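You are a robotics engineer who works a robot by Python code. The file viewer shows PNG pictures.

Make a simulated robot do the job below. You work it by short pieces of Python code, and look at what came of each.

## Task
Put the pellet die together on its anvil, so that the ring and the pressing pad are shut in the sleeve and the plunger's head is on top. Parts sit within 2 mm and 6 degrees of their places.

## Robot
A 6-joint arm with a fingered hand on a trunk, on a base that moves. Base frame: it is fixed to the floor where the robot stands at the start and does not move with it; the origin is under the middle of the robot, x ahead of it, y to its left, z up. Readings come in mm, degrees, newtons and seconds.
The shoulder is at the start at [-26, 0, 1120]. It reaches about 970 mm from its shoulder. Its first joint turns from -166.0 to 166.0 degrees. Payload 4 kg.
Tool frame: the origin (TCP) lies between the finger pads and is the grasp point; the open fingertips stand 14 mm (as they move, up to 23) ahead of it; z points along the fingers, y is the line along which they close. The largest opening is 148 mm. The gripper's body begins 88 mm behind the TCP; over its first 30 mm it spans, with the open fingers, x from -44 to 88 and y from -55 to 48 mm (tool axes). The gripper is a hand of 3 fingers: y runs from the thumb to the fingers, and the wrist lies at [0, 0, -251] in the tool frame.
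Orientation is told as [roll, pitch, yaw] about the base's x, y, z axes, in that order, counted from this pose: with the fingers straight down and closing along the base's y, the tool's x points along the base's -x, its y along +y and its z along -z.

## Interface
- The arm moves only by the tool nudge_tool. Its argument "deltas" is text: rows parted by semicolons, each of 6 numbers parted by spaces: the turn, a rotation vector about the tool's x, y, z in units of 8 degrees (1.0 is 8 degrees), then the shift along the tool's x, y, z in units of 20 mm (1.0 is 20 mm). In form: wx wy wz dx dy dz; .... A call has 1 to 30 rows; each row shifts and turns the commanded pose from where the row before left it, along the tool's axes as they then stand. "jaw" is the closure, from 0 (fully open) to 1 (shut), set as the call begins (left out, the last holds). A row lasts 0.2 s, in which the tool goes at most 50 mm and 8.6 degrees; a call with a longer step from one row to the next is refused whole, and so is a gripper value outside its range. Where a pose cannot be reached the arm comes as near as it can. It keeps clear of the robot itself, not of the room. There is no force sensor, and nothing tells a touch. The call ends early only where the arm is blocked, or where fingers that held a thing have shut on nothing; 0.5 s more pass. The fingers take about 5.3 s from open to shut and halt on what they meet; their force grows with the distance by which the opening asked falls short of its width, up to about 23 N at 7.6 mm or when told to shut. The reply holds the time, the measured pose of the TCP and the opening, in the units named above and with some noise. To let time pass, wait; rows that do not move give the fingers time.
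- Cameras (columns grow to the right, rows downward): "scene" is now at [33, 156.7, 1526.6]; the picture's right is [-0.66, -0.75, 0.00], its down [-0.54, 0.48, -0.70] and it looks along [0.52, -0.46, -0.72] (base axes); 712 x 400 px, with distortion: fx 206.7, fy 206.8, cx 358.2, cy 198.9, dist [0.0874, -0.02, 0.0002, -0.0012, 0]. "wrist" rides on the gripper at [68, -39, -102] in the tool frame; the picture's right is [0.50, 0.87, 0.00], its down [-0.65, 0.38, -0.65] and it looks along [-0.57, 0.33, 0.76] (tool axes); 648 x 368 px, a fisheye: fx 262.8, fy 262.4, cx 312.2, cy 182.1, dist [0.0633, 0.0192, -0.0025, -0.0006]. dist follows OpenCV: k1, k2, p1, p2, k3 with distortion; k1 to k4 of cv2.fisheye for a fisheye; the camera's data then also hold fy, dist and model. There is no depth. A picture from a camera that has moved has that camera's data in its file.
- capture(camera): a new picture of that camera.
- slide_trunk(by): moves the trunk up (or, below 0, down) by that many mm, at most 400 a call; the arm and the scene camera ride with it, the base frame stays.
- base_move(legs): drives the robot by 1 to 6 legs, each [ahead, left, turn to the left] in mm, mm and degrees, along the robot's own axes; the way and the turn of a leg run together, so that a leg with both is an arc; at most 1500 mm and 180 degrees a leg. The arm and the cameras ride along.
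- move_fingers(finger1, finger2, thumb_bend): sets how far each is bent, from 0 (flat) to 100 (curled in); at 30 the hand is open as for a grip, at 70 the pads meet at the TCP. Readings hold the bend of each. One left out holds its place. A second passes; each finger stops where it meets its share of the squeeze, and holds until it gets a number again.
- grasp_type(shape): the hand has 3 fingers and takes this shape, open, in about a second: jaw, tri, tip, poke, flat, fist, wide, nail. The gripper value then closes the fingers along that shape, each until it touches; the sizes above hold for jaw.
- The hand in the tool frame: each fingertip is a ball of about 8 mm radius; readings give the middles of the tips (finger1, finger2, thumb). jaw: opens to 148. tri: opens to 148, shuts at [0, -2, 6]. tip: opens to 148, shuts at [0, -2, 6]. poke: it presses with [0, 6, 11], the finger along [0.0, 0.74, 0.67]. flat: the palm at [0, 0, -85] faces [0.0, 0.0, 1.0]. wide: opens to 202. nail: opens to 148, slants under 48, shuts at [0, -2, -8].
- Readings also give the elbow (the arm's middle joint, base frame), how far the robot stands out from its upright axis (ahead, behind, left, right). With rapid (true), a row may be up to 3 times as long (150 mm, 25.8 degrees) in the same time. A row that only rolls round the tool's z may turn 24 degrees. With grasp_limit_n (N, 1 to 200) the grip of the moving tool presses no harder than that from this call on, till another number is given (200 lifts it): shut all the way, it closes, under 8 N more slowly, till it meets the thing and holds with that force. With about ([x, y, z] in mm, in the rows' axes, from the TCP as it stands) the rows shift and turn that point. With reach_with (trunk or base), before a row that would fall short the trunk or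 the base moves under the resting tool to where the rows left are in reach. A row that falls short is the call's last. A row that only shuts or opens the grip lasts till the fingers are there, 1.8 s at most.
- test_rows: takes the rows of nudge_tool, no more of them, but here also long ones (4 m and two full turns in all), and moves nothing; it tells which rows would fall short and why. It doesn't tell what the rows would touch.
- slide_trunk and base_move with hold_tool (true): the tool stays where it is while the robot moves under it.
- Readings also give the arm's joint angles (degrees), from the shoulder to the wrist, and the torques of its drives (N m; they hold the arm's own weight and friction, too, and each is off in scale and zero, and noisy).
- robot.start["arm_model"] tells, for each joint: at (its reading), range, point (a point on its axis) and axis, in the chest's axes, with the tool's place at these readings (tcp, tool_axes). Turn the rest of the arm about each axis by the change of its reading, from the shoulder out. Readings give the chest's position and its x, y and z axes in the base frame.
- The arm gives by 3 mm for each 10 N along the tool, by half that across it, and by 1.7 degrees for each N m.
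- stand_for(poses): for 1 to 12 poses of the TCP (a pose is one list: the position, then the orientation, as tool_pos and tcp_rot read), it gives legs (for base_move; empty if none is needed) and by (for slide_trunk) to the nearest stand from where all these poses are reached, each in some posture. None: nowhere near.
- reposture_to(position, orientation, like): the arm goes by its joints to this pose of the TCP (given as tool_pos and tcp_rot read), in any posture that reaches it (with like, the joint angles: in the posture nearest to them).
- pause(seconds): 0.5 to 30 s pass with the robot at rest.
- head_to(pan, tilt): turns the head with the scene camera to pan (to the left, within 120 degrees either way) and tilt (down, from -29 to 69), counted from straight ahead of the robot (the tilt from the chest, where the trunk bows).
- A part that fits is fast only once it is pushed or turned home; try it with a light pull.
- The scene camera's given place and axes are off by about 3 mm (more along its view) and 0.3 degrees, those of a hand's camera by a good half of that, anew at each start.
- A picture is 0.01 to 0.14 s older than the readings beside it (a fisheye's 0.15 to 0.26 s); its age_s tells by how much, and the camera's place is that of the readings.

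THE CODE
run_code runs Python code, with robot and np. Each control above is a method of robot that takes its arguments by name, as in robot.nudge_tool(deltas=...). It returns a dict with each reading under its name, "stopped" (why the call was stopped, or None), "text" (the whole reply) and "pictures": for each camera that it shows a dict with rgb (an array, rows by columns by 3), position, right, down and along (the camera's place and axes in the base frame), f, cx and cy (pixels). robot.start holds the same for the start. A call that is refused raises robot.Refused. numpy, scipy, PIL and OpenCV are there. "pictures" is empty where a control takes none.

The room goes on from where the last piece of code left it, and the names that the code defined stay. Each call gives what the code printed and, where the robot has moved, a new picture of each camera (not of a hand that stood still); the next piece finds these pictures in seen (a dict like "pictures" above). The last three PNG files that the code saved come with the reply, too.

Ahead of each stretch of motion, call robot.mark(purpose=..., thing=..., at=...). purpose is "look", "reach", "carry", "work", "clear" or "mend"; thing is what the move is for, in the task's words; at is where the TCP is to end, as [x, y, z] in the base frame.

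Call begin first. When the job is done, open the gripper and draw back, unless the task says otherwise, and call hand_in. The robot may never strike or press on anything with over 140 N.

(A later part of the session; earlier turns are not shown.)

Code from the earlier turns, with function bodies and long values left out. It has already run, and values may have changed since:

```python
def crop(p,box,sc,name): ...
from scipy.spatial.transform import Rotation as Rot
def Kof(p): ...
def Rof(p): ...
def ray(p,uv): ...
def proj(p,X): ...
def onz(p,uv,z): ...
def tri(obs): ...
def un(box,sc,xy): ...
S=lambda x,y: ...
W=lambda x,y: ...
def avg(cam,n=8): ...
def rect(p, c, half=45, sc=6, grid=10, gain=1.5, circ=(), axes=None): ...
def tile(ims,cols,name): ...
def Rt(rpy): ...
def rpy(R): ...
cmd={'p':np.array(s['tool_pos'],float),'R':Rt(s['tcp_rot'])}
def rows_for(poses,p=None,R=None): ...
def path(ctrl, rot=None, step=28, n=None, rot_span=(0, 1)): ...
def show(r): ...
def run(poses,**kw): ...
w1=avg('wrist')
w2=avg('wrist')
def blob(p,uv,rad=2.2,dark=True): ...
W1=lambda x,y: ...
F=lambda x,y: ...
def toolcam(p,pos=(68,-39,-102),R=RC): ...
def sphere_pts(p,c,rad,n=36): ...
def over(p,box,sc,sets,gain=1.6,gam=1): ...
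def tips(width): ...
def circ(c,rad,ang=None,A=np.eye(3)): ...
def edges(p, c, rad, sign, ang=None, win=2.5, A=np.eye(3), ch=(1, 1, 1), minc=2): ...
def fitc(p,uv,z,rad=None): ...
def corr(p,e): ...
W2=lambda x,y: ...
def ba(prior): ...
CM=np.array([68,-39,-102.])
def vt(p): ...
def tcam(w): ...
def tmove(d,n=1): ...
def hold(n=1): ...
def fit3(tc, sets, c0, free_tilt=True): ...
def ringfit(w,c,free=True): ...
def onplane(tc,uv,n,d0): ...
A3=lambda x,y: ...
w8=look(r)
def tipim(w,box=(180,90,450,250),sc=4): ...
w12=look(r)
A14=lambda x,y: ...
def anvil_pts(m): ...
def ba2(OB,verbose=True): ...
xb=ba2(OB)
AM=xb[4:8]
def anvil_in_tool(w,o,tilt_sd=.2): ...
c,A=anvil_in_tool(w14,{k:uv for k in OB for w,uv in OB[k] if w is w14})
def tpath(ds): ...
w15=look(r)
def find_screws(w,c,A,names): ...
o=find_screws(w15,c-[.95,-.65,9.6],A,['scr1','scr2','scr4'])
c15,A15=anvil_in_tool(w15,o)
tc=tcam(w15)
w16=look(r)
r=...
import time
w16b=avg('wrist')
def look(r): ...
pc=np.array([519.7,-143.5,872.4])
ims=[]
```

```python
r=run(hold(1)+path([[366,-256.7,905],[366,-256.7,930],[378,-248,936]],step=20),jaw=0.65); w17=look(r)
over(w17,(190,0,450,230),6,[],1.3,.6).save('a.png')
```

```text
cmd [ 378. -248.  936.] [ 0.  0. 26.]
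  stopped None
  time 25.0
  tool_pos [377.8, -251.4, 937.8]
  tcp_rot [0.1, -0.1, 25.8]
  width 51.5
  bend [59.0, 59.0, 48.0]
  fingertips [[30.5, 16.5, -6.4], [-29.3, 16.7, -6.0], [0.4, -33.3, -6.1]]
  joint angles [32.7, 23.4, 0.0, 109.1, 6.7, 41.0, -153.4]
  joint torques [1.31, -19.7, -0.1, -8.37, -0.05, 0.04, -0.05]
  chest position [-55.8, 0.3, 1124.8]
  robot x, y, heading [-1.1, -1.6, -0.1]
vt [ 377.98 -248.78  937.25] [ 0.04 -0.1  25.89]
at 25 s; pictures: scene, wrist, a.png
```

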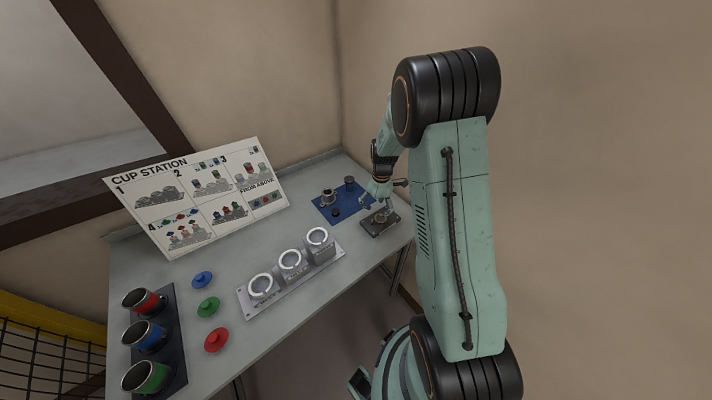

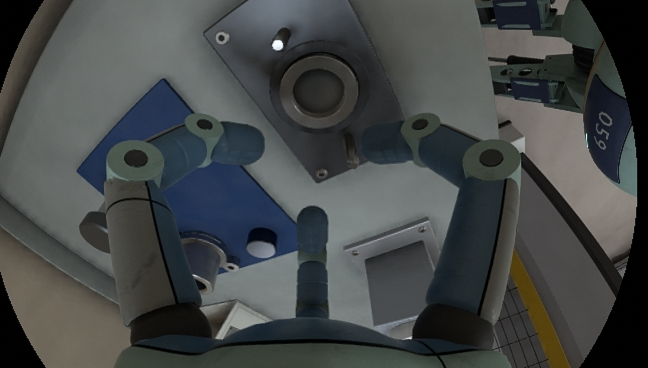

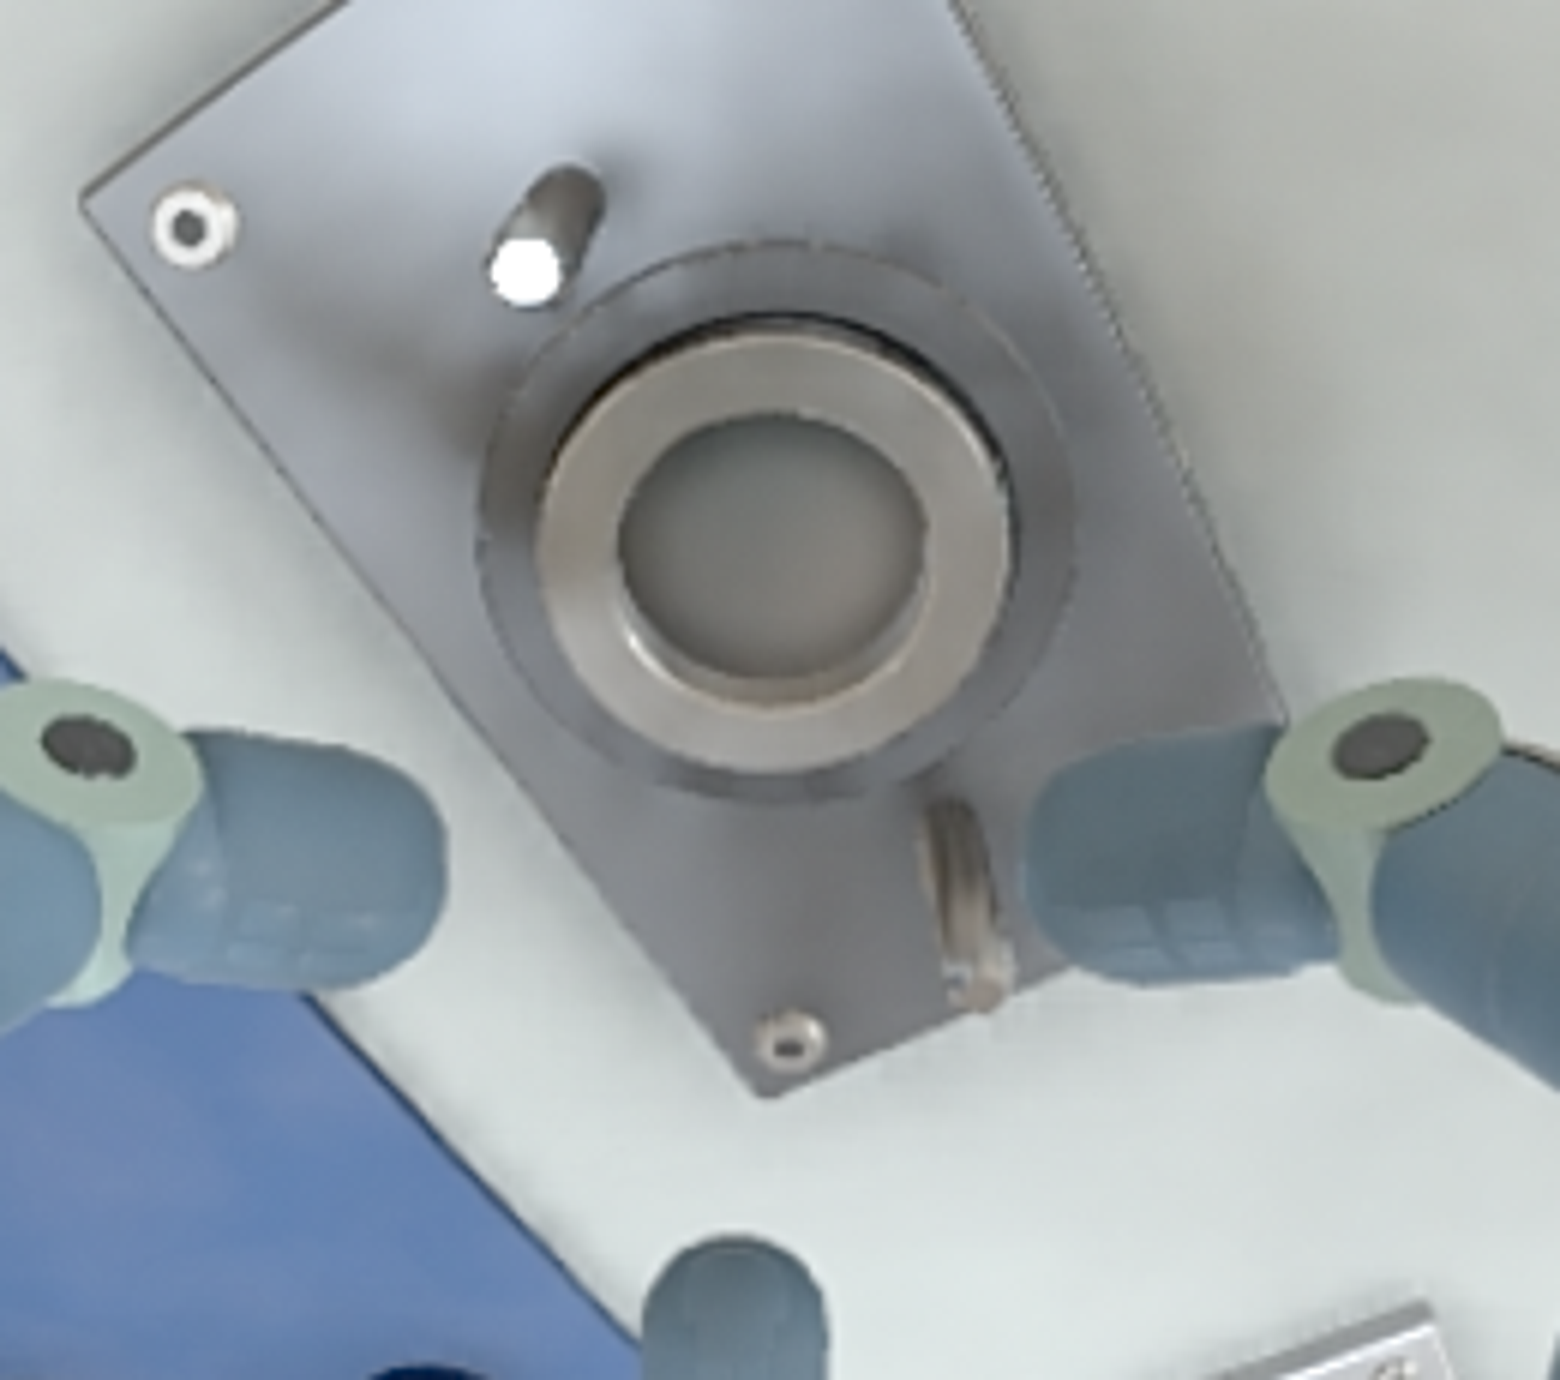

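```python
def guess_anvil(w):
    p,R=vt(w); return R.T@(np.array([366.8,-256.3,870.4])-p),R.T@Rot.from_euler('z',xb[3],degrees=True).as_matrix()
c,A=guess_anvil(w17); o=find_screws(w17,c,A,['scr2','scr3']); o['pin2']=un((190,0),6,(525,272)); o['pin1']=un((190,0),6,(985,995))
c,A=anvil_in_tool(w17,o); print(ringfit(w17,c+[0,0,-5.7]),ringfit(w17,c+[0,0,-5.7],False))
robot.mark(purpose='reach',thing='pressing pad',at=[520,-143,873])
r=robot.grasp_type(shape='tri'); show(r)
r=run(path([[450,-195,936],[515,-147,930],[519.7,-143.3,900]],n=13),jaw=0.65,grasp_limit_n=12); w18=look(r)
tc=tcam(w18); p,R=vt(w18); c=R.T@(pc-p); print(c)
over(w18,(190,50,450,260),6,[proj(tc,circ(c,16))],1.3,.6).save('a.png')
```

```text
anvil in tool [13.75 -2.31 67.    0.24  0.1  -0.05] res [ 0.22  0.44  0.06 -0.19 -0.03 -0.54 -0.21  0.39]
(array([13.65, -3.1 , 61.57, -0.3 , -0.56]), 0.1) (array([13.75, -3.16, 61.19, -0.  , -0.  ]), 0.088)
  stopped None
  time 25.9
  tool_pos [377.7, -250.9, 938.0]
  tcp_rot [0.1, -0.2, 25.8]
  width 137.7
  bend [31.0, 31.0, 33.0]
  fingertips [[68.9, 40.5, 6.4], [-68.9, 40.0, 5.5], [-0.6, -80.4, 6.0]]
  joint angles [32.7, 23.4, 0.0, 109.2, 6.8, 41.0, -153.4]
  joint torques [1.34, -18.96, 0.05, -8.86, -0.12, 0.0, -0.05]
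  chest position [-55.8, 0.3, 1124.8]
  robot x, y, heading [-1.1, -1.6, -0.1]
cmd [ 519.7 -143.3  900. ] [ 0.  0. 26.]
  stopped None
  time 28.9
  tool_pos [520.4, -144.9, 901.4]
  tcp_rot [0.1, -0.1, 25.8]
  width 51.0
  bend [56.0, 56.0, 56.0]
  fingertips [[28.9, 16.5, 5.7], [-28.4, 16.9, 6.4], [-0.1, -34.6, 6.0]]
  joint angles [15.2, 36.5, 0.0, 89.4, 3.1, 46.5, -133.0]
  joint torques [1.29, -24.14, 0.0, -9.16, -0.05, -0.06, -0.1]
  chest position [-55.8, 0.3, 1124.8]
  robot x, y, heading [-1.1, -1.6, -0.1]
vt [ 519.33 -144.29  901.03] [ 0.08 -0.15 25.89]
[-0.6   0.51 28.63]
at 29 s; pictures: scene, wrist, a.png
```

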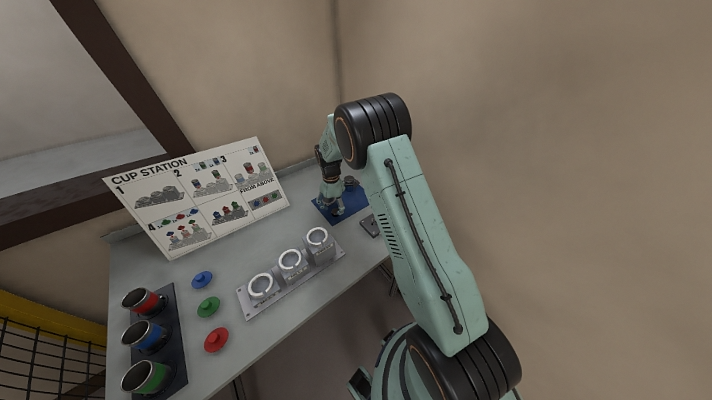

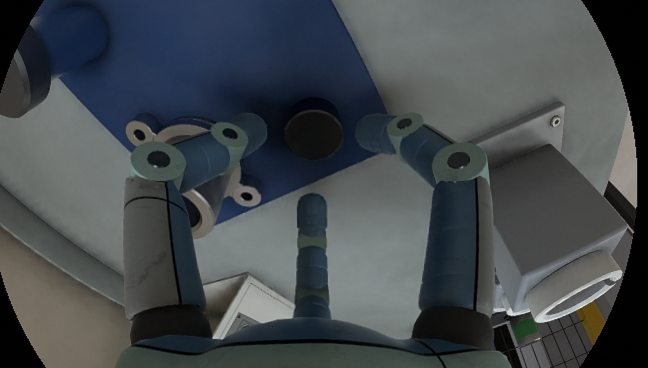

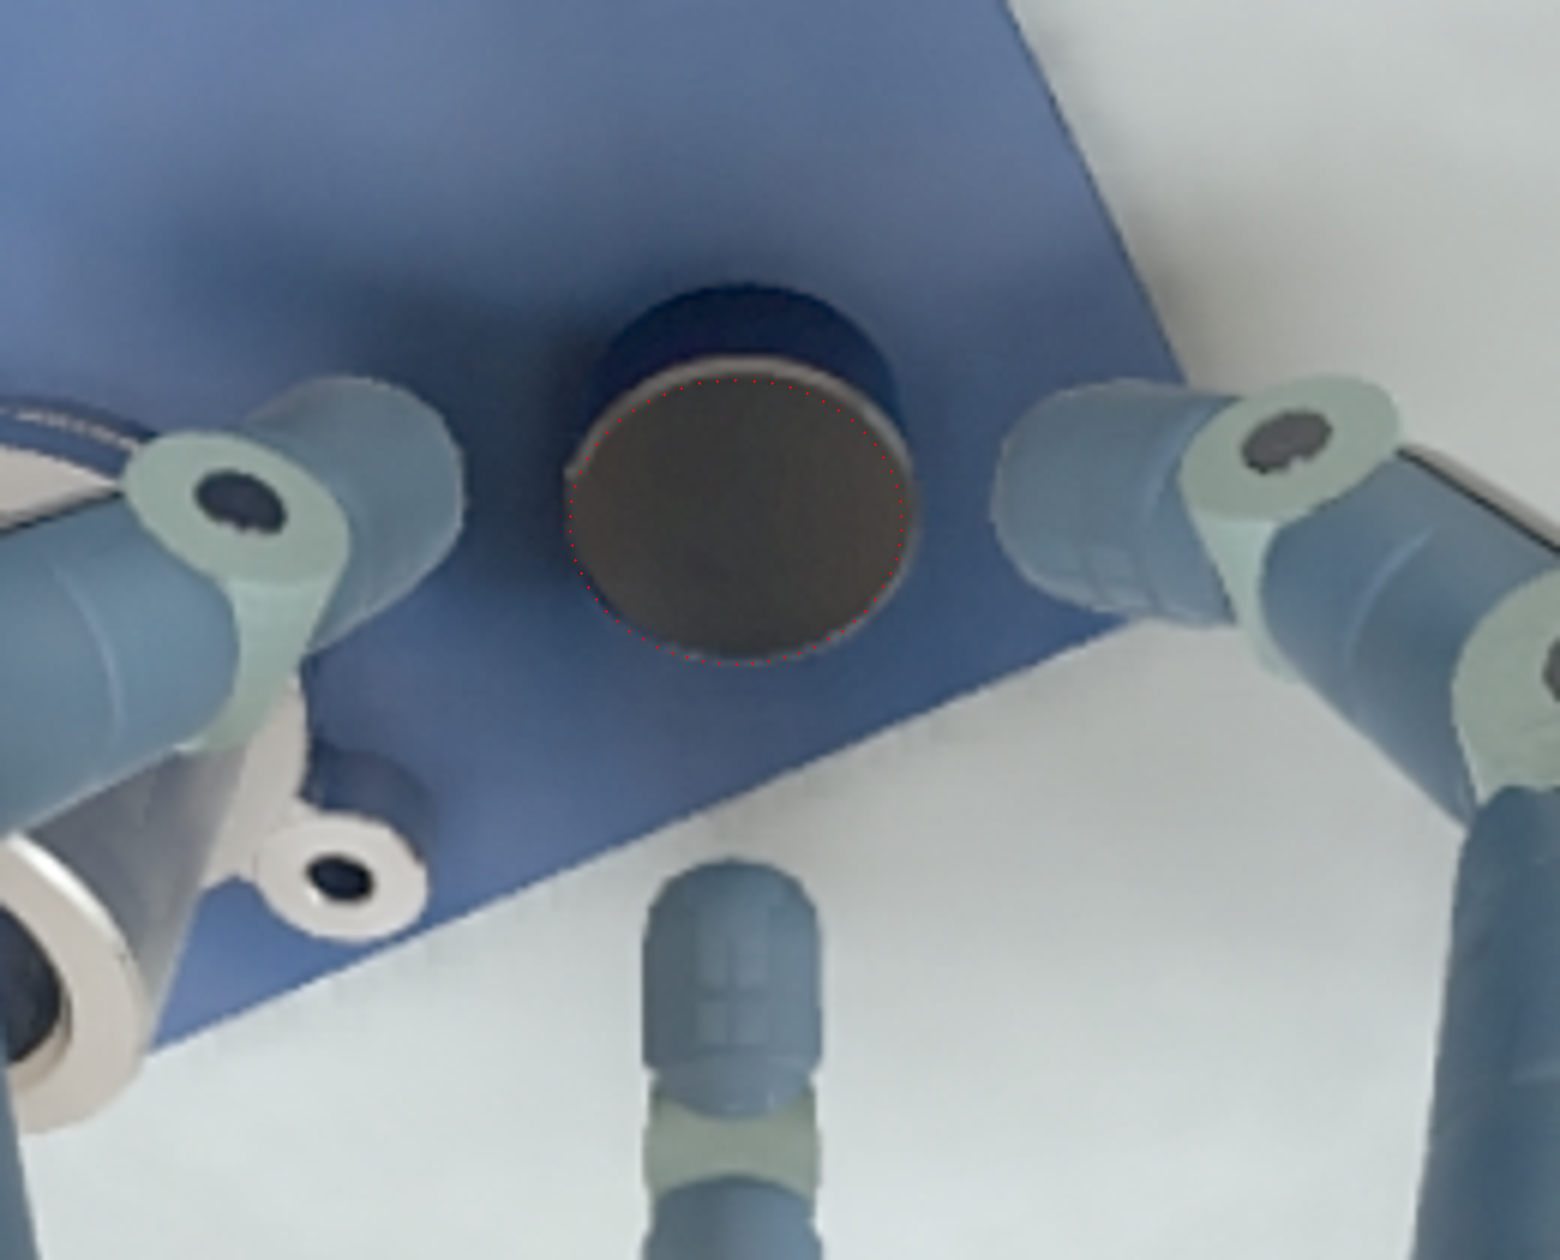

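```python
tc=tcam(w18)
c=np.array([0,.6,30.])
e_top=edges(tc,c,16.8,-1,ch=(1,0,-1),win=3,minc=.7)
e_bot=edges(tc,[0,.6,47.3],16.8,1,np.arange(-95,36,4),ch=(0,1,1),win=3,minc=.7)
for z in(28,29,30,31,32): print(z,fitc(tc,e_top,z))
for z in(45,46,47,48): print(z,fitc(tc,e_bot,z),fitc(tc,e_bot,z,16.8))
a=over(w18,(275,88,355,168),12,[e_top,e_bot],1.3,.5)
b=over(w18,(115,105,275,245),7,[],1.3,.6)
a.save('a.png');b.save('b.png')
```

```text
28 (array([ 1.39,  0.14, 16.9 ]), 0.08, 60)
29 (array([ 0.87,  0.44, 17.03]), 0.08, 60)
30 (array([ 0.36,  0.74, 17.16]), 0.08, 60)
31 (array([-0.15,  1.04, 17.29]), 0.08, 60)
32 (array([-0.66,  1.34, 17.42]), 0.08, 60)
45 (array([ 1.35,  0.06, 16.93]), 0.05, 31) (array([ 1.49, -0.01]), 0.06, 31)
46 (array([ 0.9 ,  0.32, 17.05]), 0.05, 31) (array([1.16, 0.19]), 0.07, 31)
47 (array([ 0.44,  0.59, 17.16]), 0.05, 31) (array([0.83, 0.4 ]), 0.08, 31)
48 (array([-0.01,  0.85, 17.28]), 0.05, 31) (array([0.5, 0.6]), 0.08, 31)
at 29 s; pictures: a.png, b.png
```

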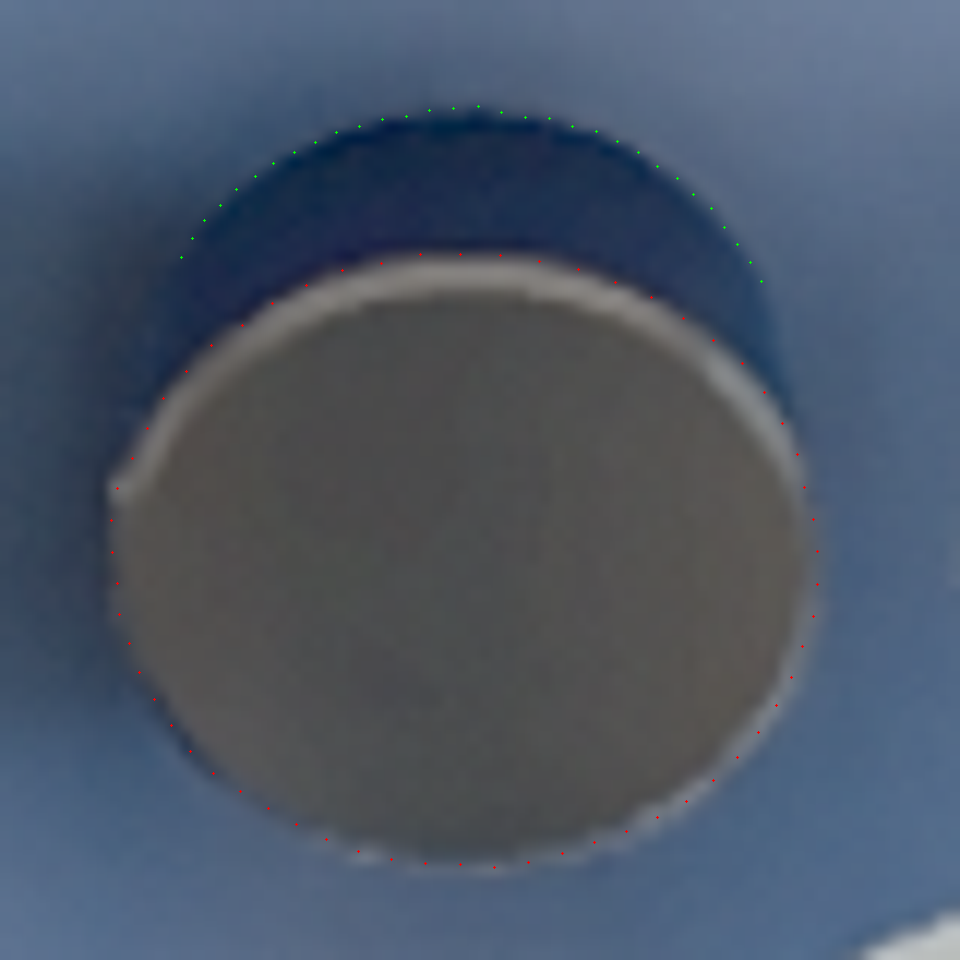

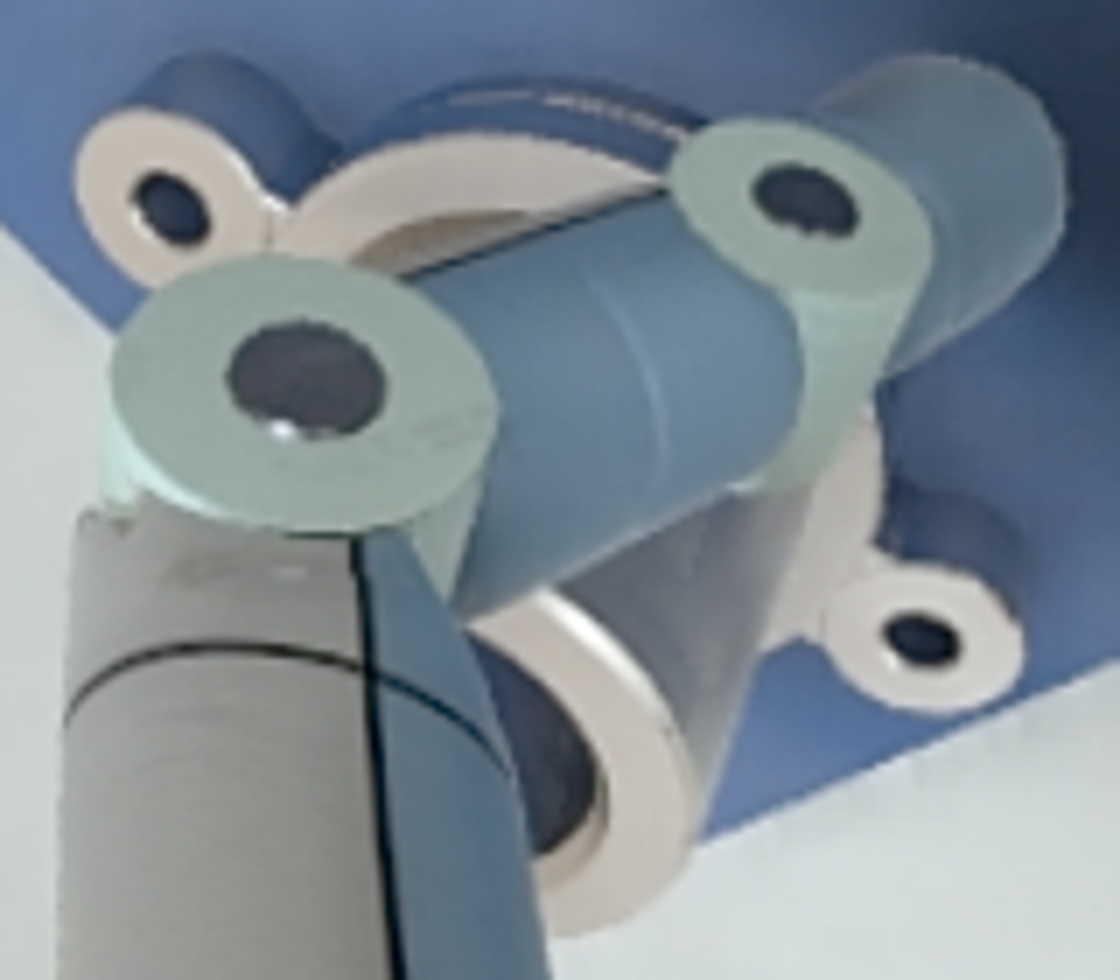

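```python
r=run(path([cmd['p']+cmd['R']@np.array([.45,.2,28.0])],step=13),jaw=0.71)
w19=look(r)
r=run(hold(1),jaw=1,grasp_limit_n=8); w20=look(r)
def padfit(w,c,ch=(1,0,-1),sign=-1):
    tc=tcam(w); c=np.array(c,float)
    for win in(8,3,2):
        e=edges(tc,c,17.1,sign,ch=ch,win=win,minc=.7); x,er=fit3(tc,[(e,17.1,0)],c,False); c=x[:3]
    print('pad',x,er,fit3(tc,[(e,17.1,0)],c,True)); return c,e
ims=[]
for w in(w19,w20):
    c,e=padfit(w,[0,1.5,1.8]); tc=tcam(w)
    ims.append(over(w,(220,95,410,230),6,[e,proj(tc,circ(c,17.1)),proj(tc,circ(c+[0,0,17],17.1,np.arange(-100,41,6)))],1.3,.55))
tile(ims,1,'a.png')
```

```text
cmd [ 519.21 -143.32  872.  ] [ 0.  0. 26.]
  stopped None
  time 30.0
  tool_pos [518.2, -144.0, 874.0]
  tcp_rot [0.1, -0.1, 25.8]
  width 41.5
  bend [60.0, 60.0, 59.0]
  fingertips [[24.2, 14.0, 6.0], [-22.9, 14.3, 4.9], [0.0, -28.1, 5.0]]
  joint angles [15.1, 39.1, 0.0, 89.9, 3.3, 43.5, -133.2]
  joint torques [1.1, -23.9, -0.02, -9.28, -0.11, -0.08, -0.01]
  chest position [-55.9, 0.3, 1124.8]
  robot x, y, heading [-1.1, -1.6, -0.1]
vt [ 518.42 -143.06  873.52] [ 0.2  -0.07 25.87]
cmd [ 519.21 -143.32  872.  ] [ 0.  0. 26.]
  stopped None
  time 31.1
  tool_pos [518.3, -144.2, 873.9]
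  tcp_rot [0.1, -0.2, 25.8]
  width 30.2
  bend [61.0, 63.0, 62.0]
  fingertips [[21.3, 12.5, 5.4], [-18.3, 10.9, 4.9], [-0.3, -23.0, 5.7]]
  joint angles [15.1, 39.1, 0.0, 89.9, 3.3, 43.4, -133.2]
  joint torques [0.66, -23.71, -0.02, -9.22, -0.09, 0.06, 0.05]
  chest position [-55.8, 0.2, 1124.8]
  robot x, y, heading [-1.1, -1.6, -0.1]
vt [ 518.58 -143.3   873.42] [ 0.17 -0.09 25.87]
pad [-0.13  0.04  2.06 -0.   -0.  ] 0.114 (array([-0.97,  0.54,  3.42, -0.96, -1.44]), 0.098)
pad [ 0.35  0.47  1.3  -0.   -0.  ] 0.128 (array([-0.34,  0.87,  2.42, -1.23, -0.84]), 0.077)
at 31 s; pictures: scene, wrist, a.png
```

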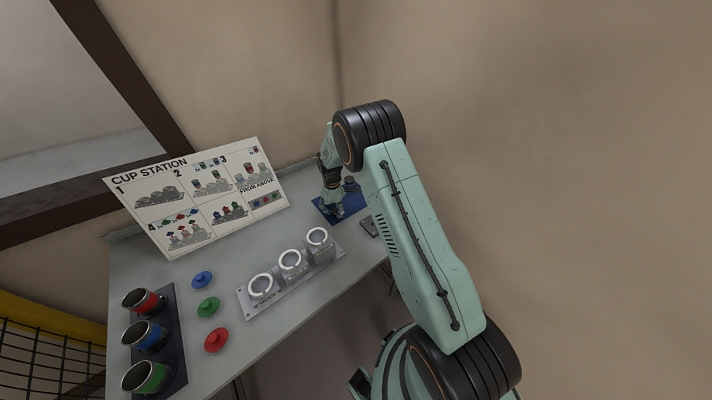

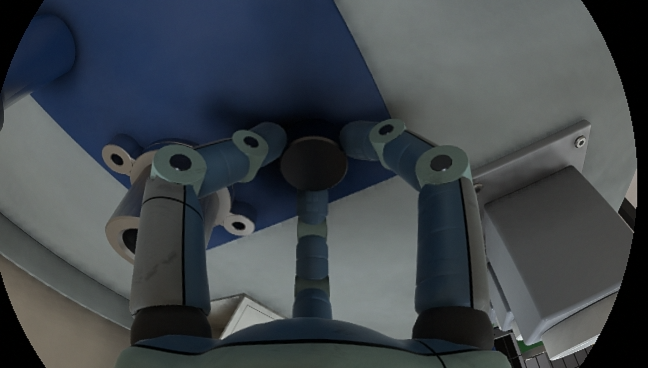

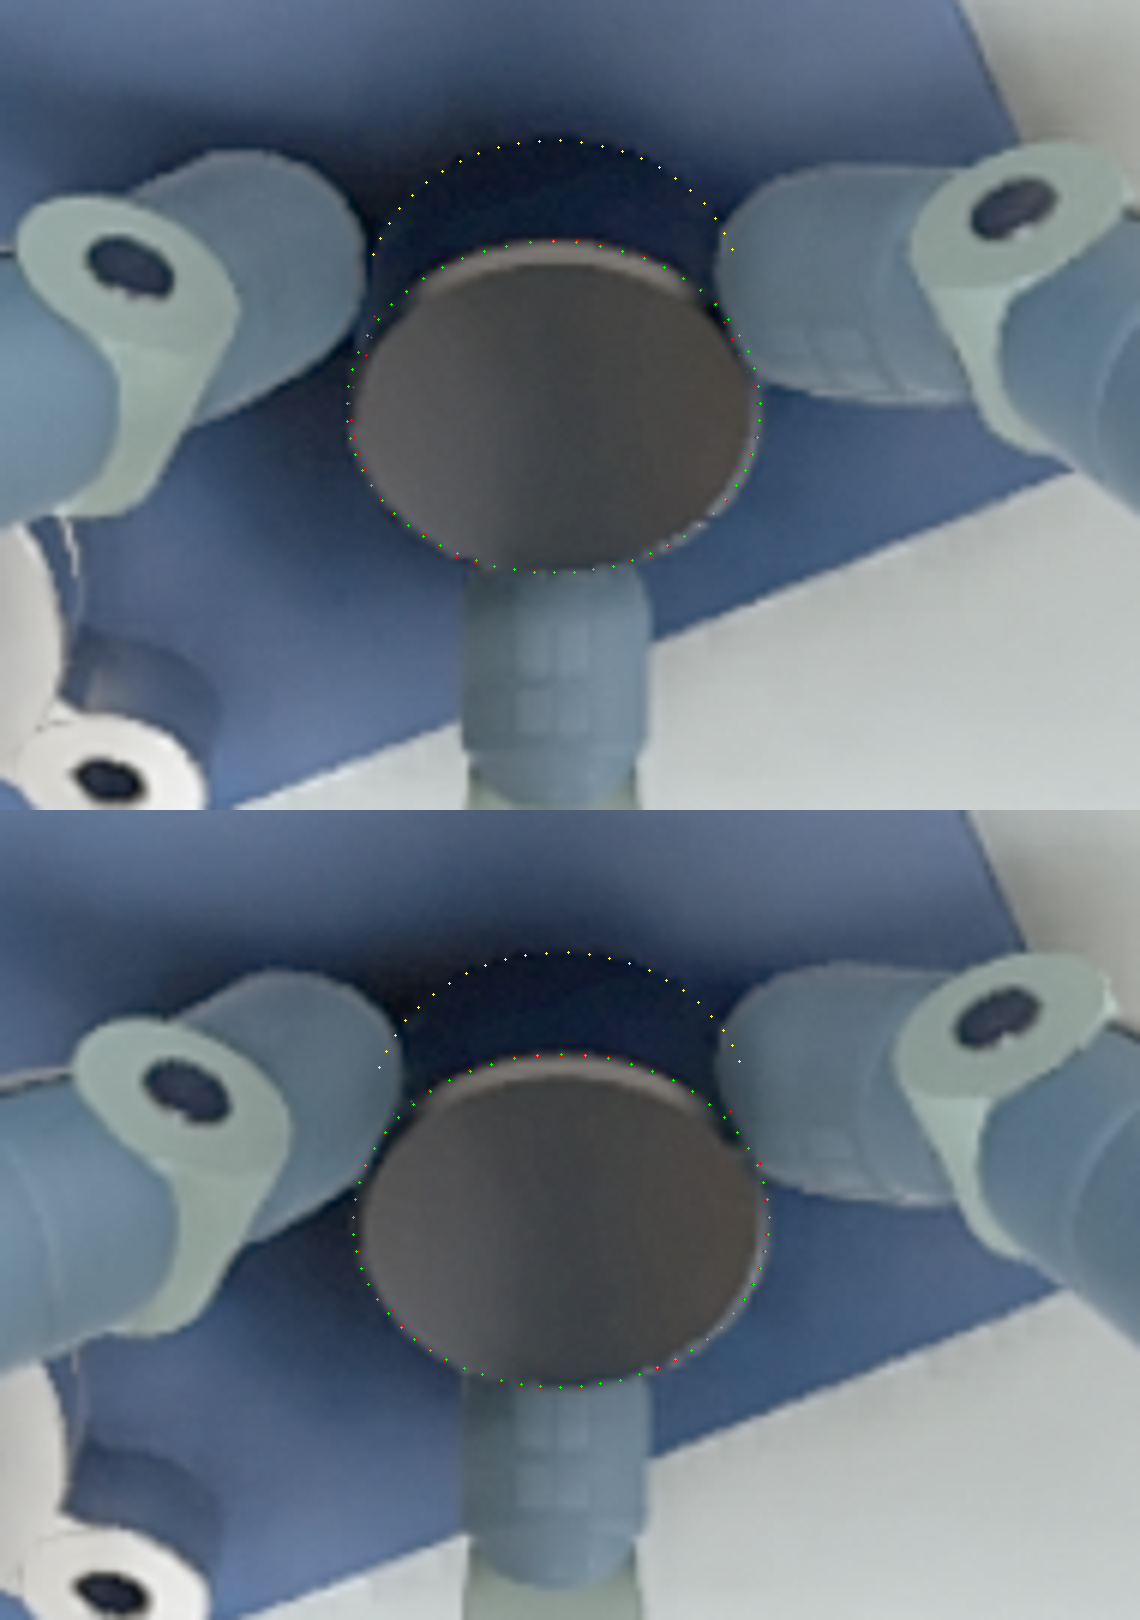

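```python
robot.mark(purpose='carry',thing='pressing pad',at=[367,-257,889])
r=run([(cmd['p']+[0,0,z],cmd['R']) for z in(3,9)]); w21=avg('wrist',3); w21['r']=r
c,e=padfit(w21,[.3,.5,1.8])
if r['stopped'] is None and r['width']>28 and c[2]<3.5:
    P=path([[519,-143.3,945],[450,-195,945],[367.3,-257.5,955],[367.3,-257.5,935],[367.3,-257.5,899]],step=26)
    for q,_ in P: print(q)
    r=run(P); w22=look(r)
    over(w22,(170,0,450,250),5.5,[],1.3,.6).save('a.png')
```

```text
cmd [ 519.21 -143.32  881.  ] [ 0.  0. 26.]
  stopped None
  time 32.0
  tool_pos [519.4, -144.7, 882.6]
  tcp_rot [0.1, -0.2, 25.8]
  width 29.7
  bend [61.0, 63.0, 62.0]
  fingertips [[19.7, 11.6, 5.0], [-18.3, 10.9, 4.9], [-0.8, -21.3, 5.1]]
  joint angles [15.1, 38.2, 0.0, 89.8, 3.2, 44.4, -133.1]
  joint torques [1.18, -24.54, -0.03, -10.09, -0.12, 0.08, -0.06]
  chest position [-55.7, 0.3, 1124.8]
  robot x, y, heading [-1.1, -1.6, -0.1]
pad [ 0.71  0.34  0.17 -0.   -0.  ] 0.12 (array([ 0.14,  0.64,  1.1 , -0.89, -1.1 ]), 0.088)
[ 518.54 -143.79  890.28]
[ 514.72 -146.62  903.52]
[ 505.27 -153.68  917.07]
[ 490.72 -164.58  927.72]
[ 473.07 -177.83  935.15]
[ 453.77 -192.34  939.96]
[ 433.86 -207.32  942.57]
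[ 414.2  -222.13  943.03]
[ 395.67 -236.09  940.89]
[ 379.61 -248.21  934.69]
[ 369.67 -255.71  922.1 ]
[ 367.43 -257.4   908.32]
[ 367.3 -257.5  899. ]
cmd [ 367.3 -257.5  899. ] [ 0.  0. 26.]
  stopped None
  time 35.1
  tool_pos [366.7, -259.3, 899.8]
  tcp_rot [0.0, 0.0, 25.9]
  width 29.3
  bend [62.0, 63.0, 62.0]
  fingertips [[21.4, 12.0, 7.0], [-18.1, 10.9, 5.3], [-0.8, -21.3, 5.1]]
  joint angles [34.0, 27.1, 0.0, 111.0, 7.5, 35.6, -155.6]
  joint torques [1.13, -20.13, -0.05, -8.57, -0.12, -0.08, 0.02]
  chest position [-55.8, 0.3, 1124.8]
  robot x, y, heading [-1.1, -1.6, -0.1]
vt [ 366.75 -257.3   900.65] [ 0.07  0.08 25.99]
at 35 s; pictures: scene, wrist, a.png
```

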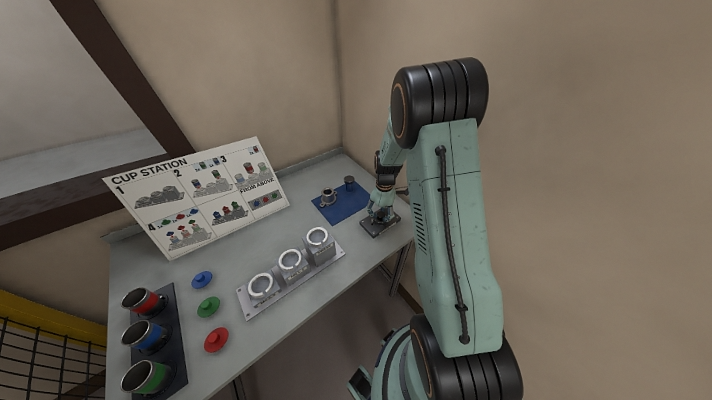

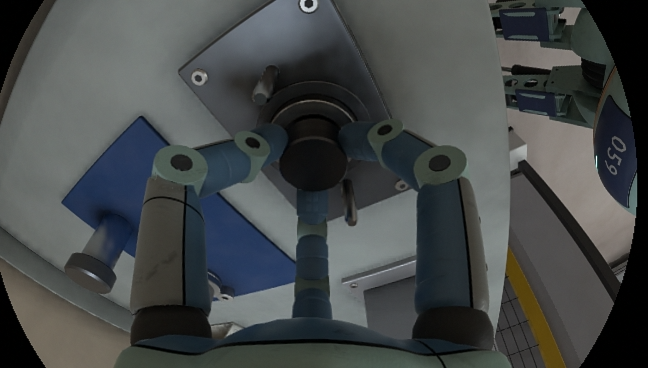

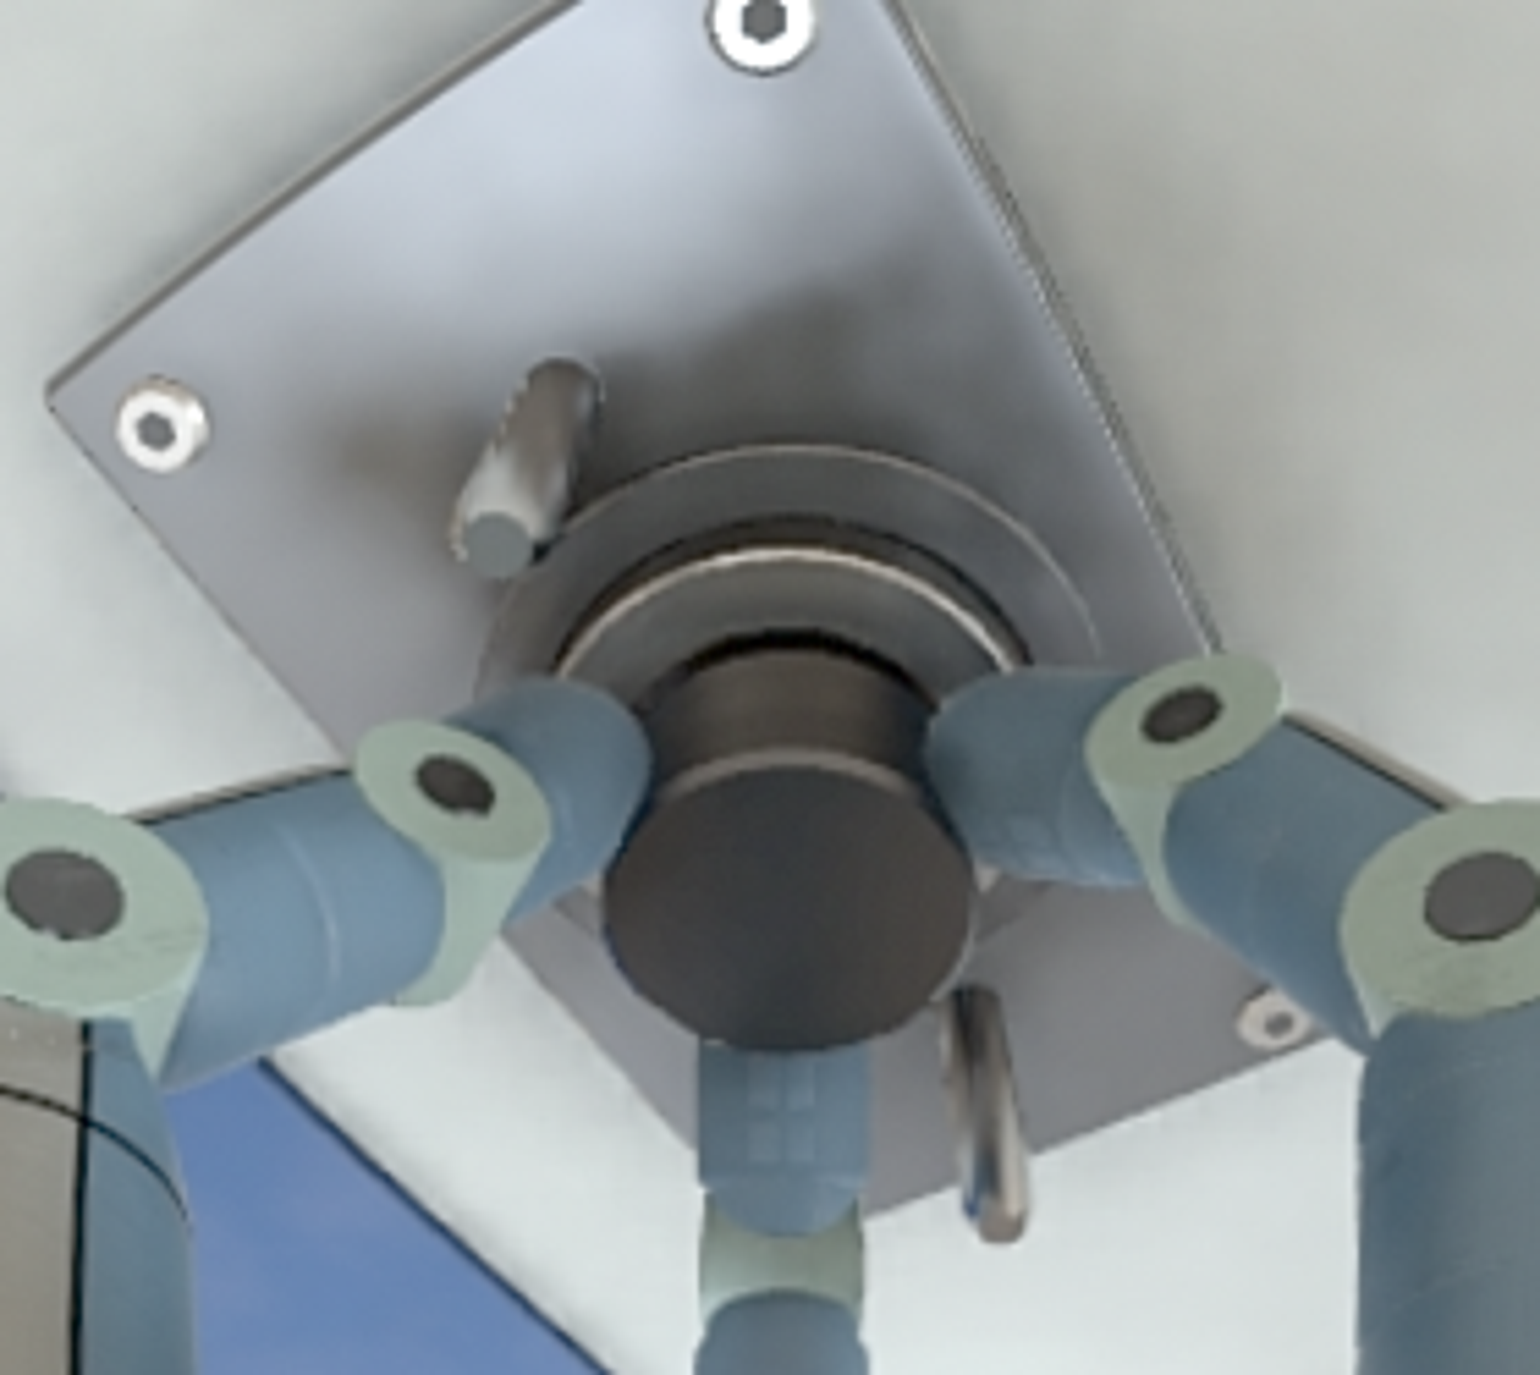

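```python
tc=tcam(w22); c,A=guess_anvil(w22)
U=lambda x,y:un((170,0),5.5,(x,y))
o={'scr1':U(763,20),'scr2':blob(w22,U(156,430),5),'scr4':blob(w22,U(1279,1023),3.5),'pin2':U(499,543),'pin1':U(1001,1226)}
ca,A=anvil_in_tool(w22,o)
cr=ca+[0,-.75,-5.7]
ei=edges(tc,cr,17.36,1,np.arange(-65,6,3),win=2,minc=.7); eo=edges(tc,cr,25.6,-1,np.arange(-88,30,3),win=2,minc=.7)
print('ring',fitc(tc,eo,cr[2],25.6),fitc(tc,ei,cr[2],17.36),fitc(tc,eo,cr[2]))
cp=np.array([.5,.45,.7])
e1=edges(tc,cp,17.1,-1,np.arange(-58,0,3),win=2.5,minc=.7)
e2=edges(tc,cp+[0,0,17],17.1,-1,np.arange(-72,14,3),win=2.5,minc=.7)
e3=edges(tc,cp,17.1,1,np.r_[np.arange(10,60,4),np.arange(120,290,4)],win=2.5,minc=.7,ch=(0,0,1))
print('pad top',fit3(tc,[(e1,17.1,0),(e3,17.1,0)],cp,False))
print('pad both',fit3(tc,[(e1,17.1,0),(e3,17.1,0),(e2,17.1,17)],cp,True),fit3(tc,[(e1,17.1,0),(e3,17.1,0),(e2,17.1,17)],cp,False))
for z in(17,18,19): print(z,fitc(tc,e2,z,17.1),fitc(tc,np.r_[e1,e3],z-17))
over(w22,(260,85,370,200),11,[ei,eo,e1,e2,e3],1.3,.5).save('a.png')
```

```text
anvil in tool [-0.23  1.37 29.97  0.32  0.2  -0.04] res [ 0.51  0.31  0.2   0.29 -0.28 -0.32 -0.69 -0.52  0.35  0.37]
ring (array([-0.18,  0.45]), 0.05, 40) (array([-0.25,  0.52]), 0.09, 24) (array([-0.7 ,  0.75, 26.12]), 0.03, 40)
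pad top (array([ 0.24,  0.55,  1.21, -0.  , -0.  ]), 0.085)
pad both (array([0.73, 0.31, 0.49, 0.31, 0.49]), 0.096) (array([0.64, 0.35, 0.71, 0.  , 0.  ]), 0.123)
17 (array([1.04, 0.06]), 0.06, 29) (array([ 1.03,  0.09, 16.9 ]), 0.09, 74)
18 (array([0.62, 0.32]), 0.06, 29) (array([ 0.37,  0.47, 17.06]), 0.09, 74)
19 (array([0.19, 0.57]), 0.05, 29) (array([-0.28,  0.85, 17.23]), 0.09, 74)
at 35 s; pictures: a.png
```

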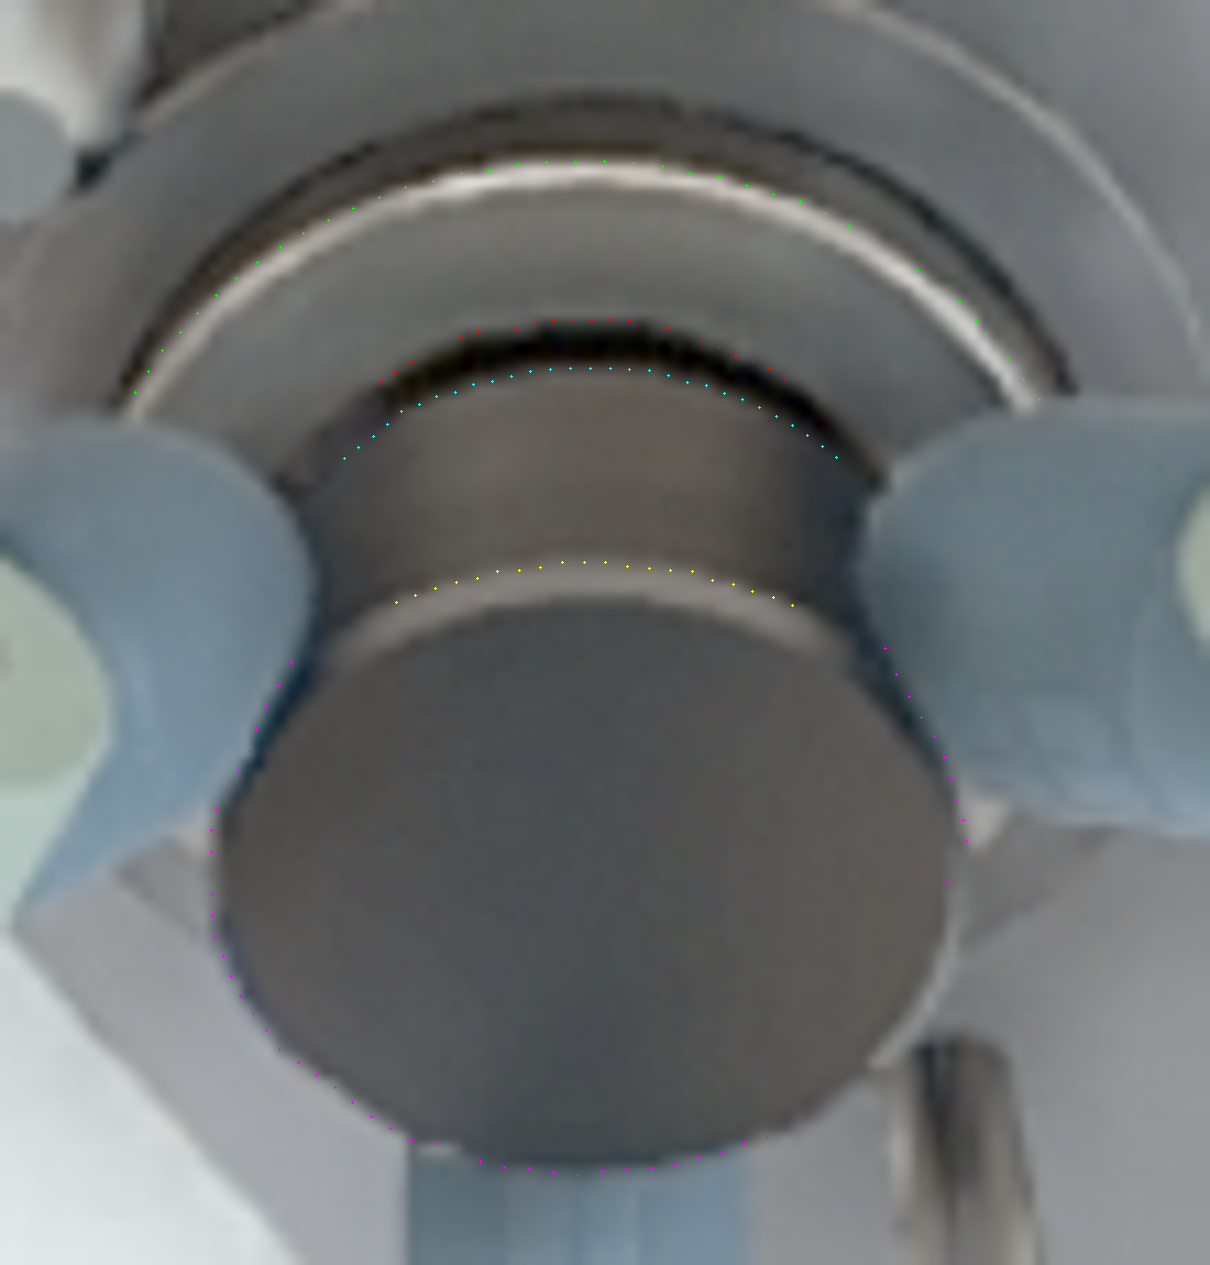

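```python
r=run(tpath([[-.7,.2,3],[-.7,.2,6],[-.7,.3,8.5],[-.7,.75,10.5]])); w23=look(r)
tc=tcam(w23); o=find_screws(w23,ca-[-.7,.75,10.3],A,['scr1','scr2']); 
M=anvil_pts(AM)
ca23,A23=anvil_in_tool(w23,o)
cp=np.array([.5,.45,.7])
e1=edges(tc,cp,17.1,-1,np.arange(-58,0,3),win=3,minc=.7)
e3=edges(tc,cp,17.1,1,np.r_[np.arange(10,60,4),np.arange(120,290,4)],win=3,minc=.7,ch=(0,0,1))
print('pad top',fit3(tc,[(e1,17.1,0),(e3,17.1,0)],cp,False))
over(w23,(220,70,410,220),8,[e1,e3,proj(tc,circ(ca23,26.6,np.arange(-90,30,6),A=A23))],1.3,.5).save('a.png')
```

```text
cmd [ 367.6  -256.52  888.5 ] [ 0.  0. 26.]
  stopped None
  time 36.0
  tool_pos [367.1, -258.7, 894.2]
  tcp_rot [-0.1, 0.1, 25.9]
  width 29.7
  bend [62.0, 63.0, 62.0]
  fingertips [[19.6, 12.4, 5.3], [-18.1, 10.9, 5.3], [-0.8, -21.3, 5.1]]
  joint angles [33.7, 28.0, 0.0, 111.0, 7.4, 34.7, -155.4]
  joint torques [0.95, -15.15, -0.04, -6.55, -0.11, -0.25, 0.03]
  chest position [-56.2, 0.6, 1124.9]
  robot x, y, heading [-1.1, -1.6, -0.1]
vt [ 366.11 -257.37  893.22] [-0.17  0.05 25.97]
anvil in tool [ 0.17  0.71 22.4  -0.    0.    0.03] res [-0.01 -0.02  0.02  0.02]
pad top (array([ 0.14,  0.58,  1.35, -0.  , -0.  ]), 0.095)
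at 36 s; pictures: scene, wrist, a.png
```

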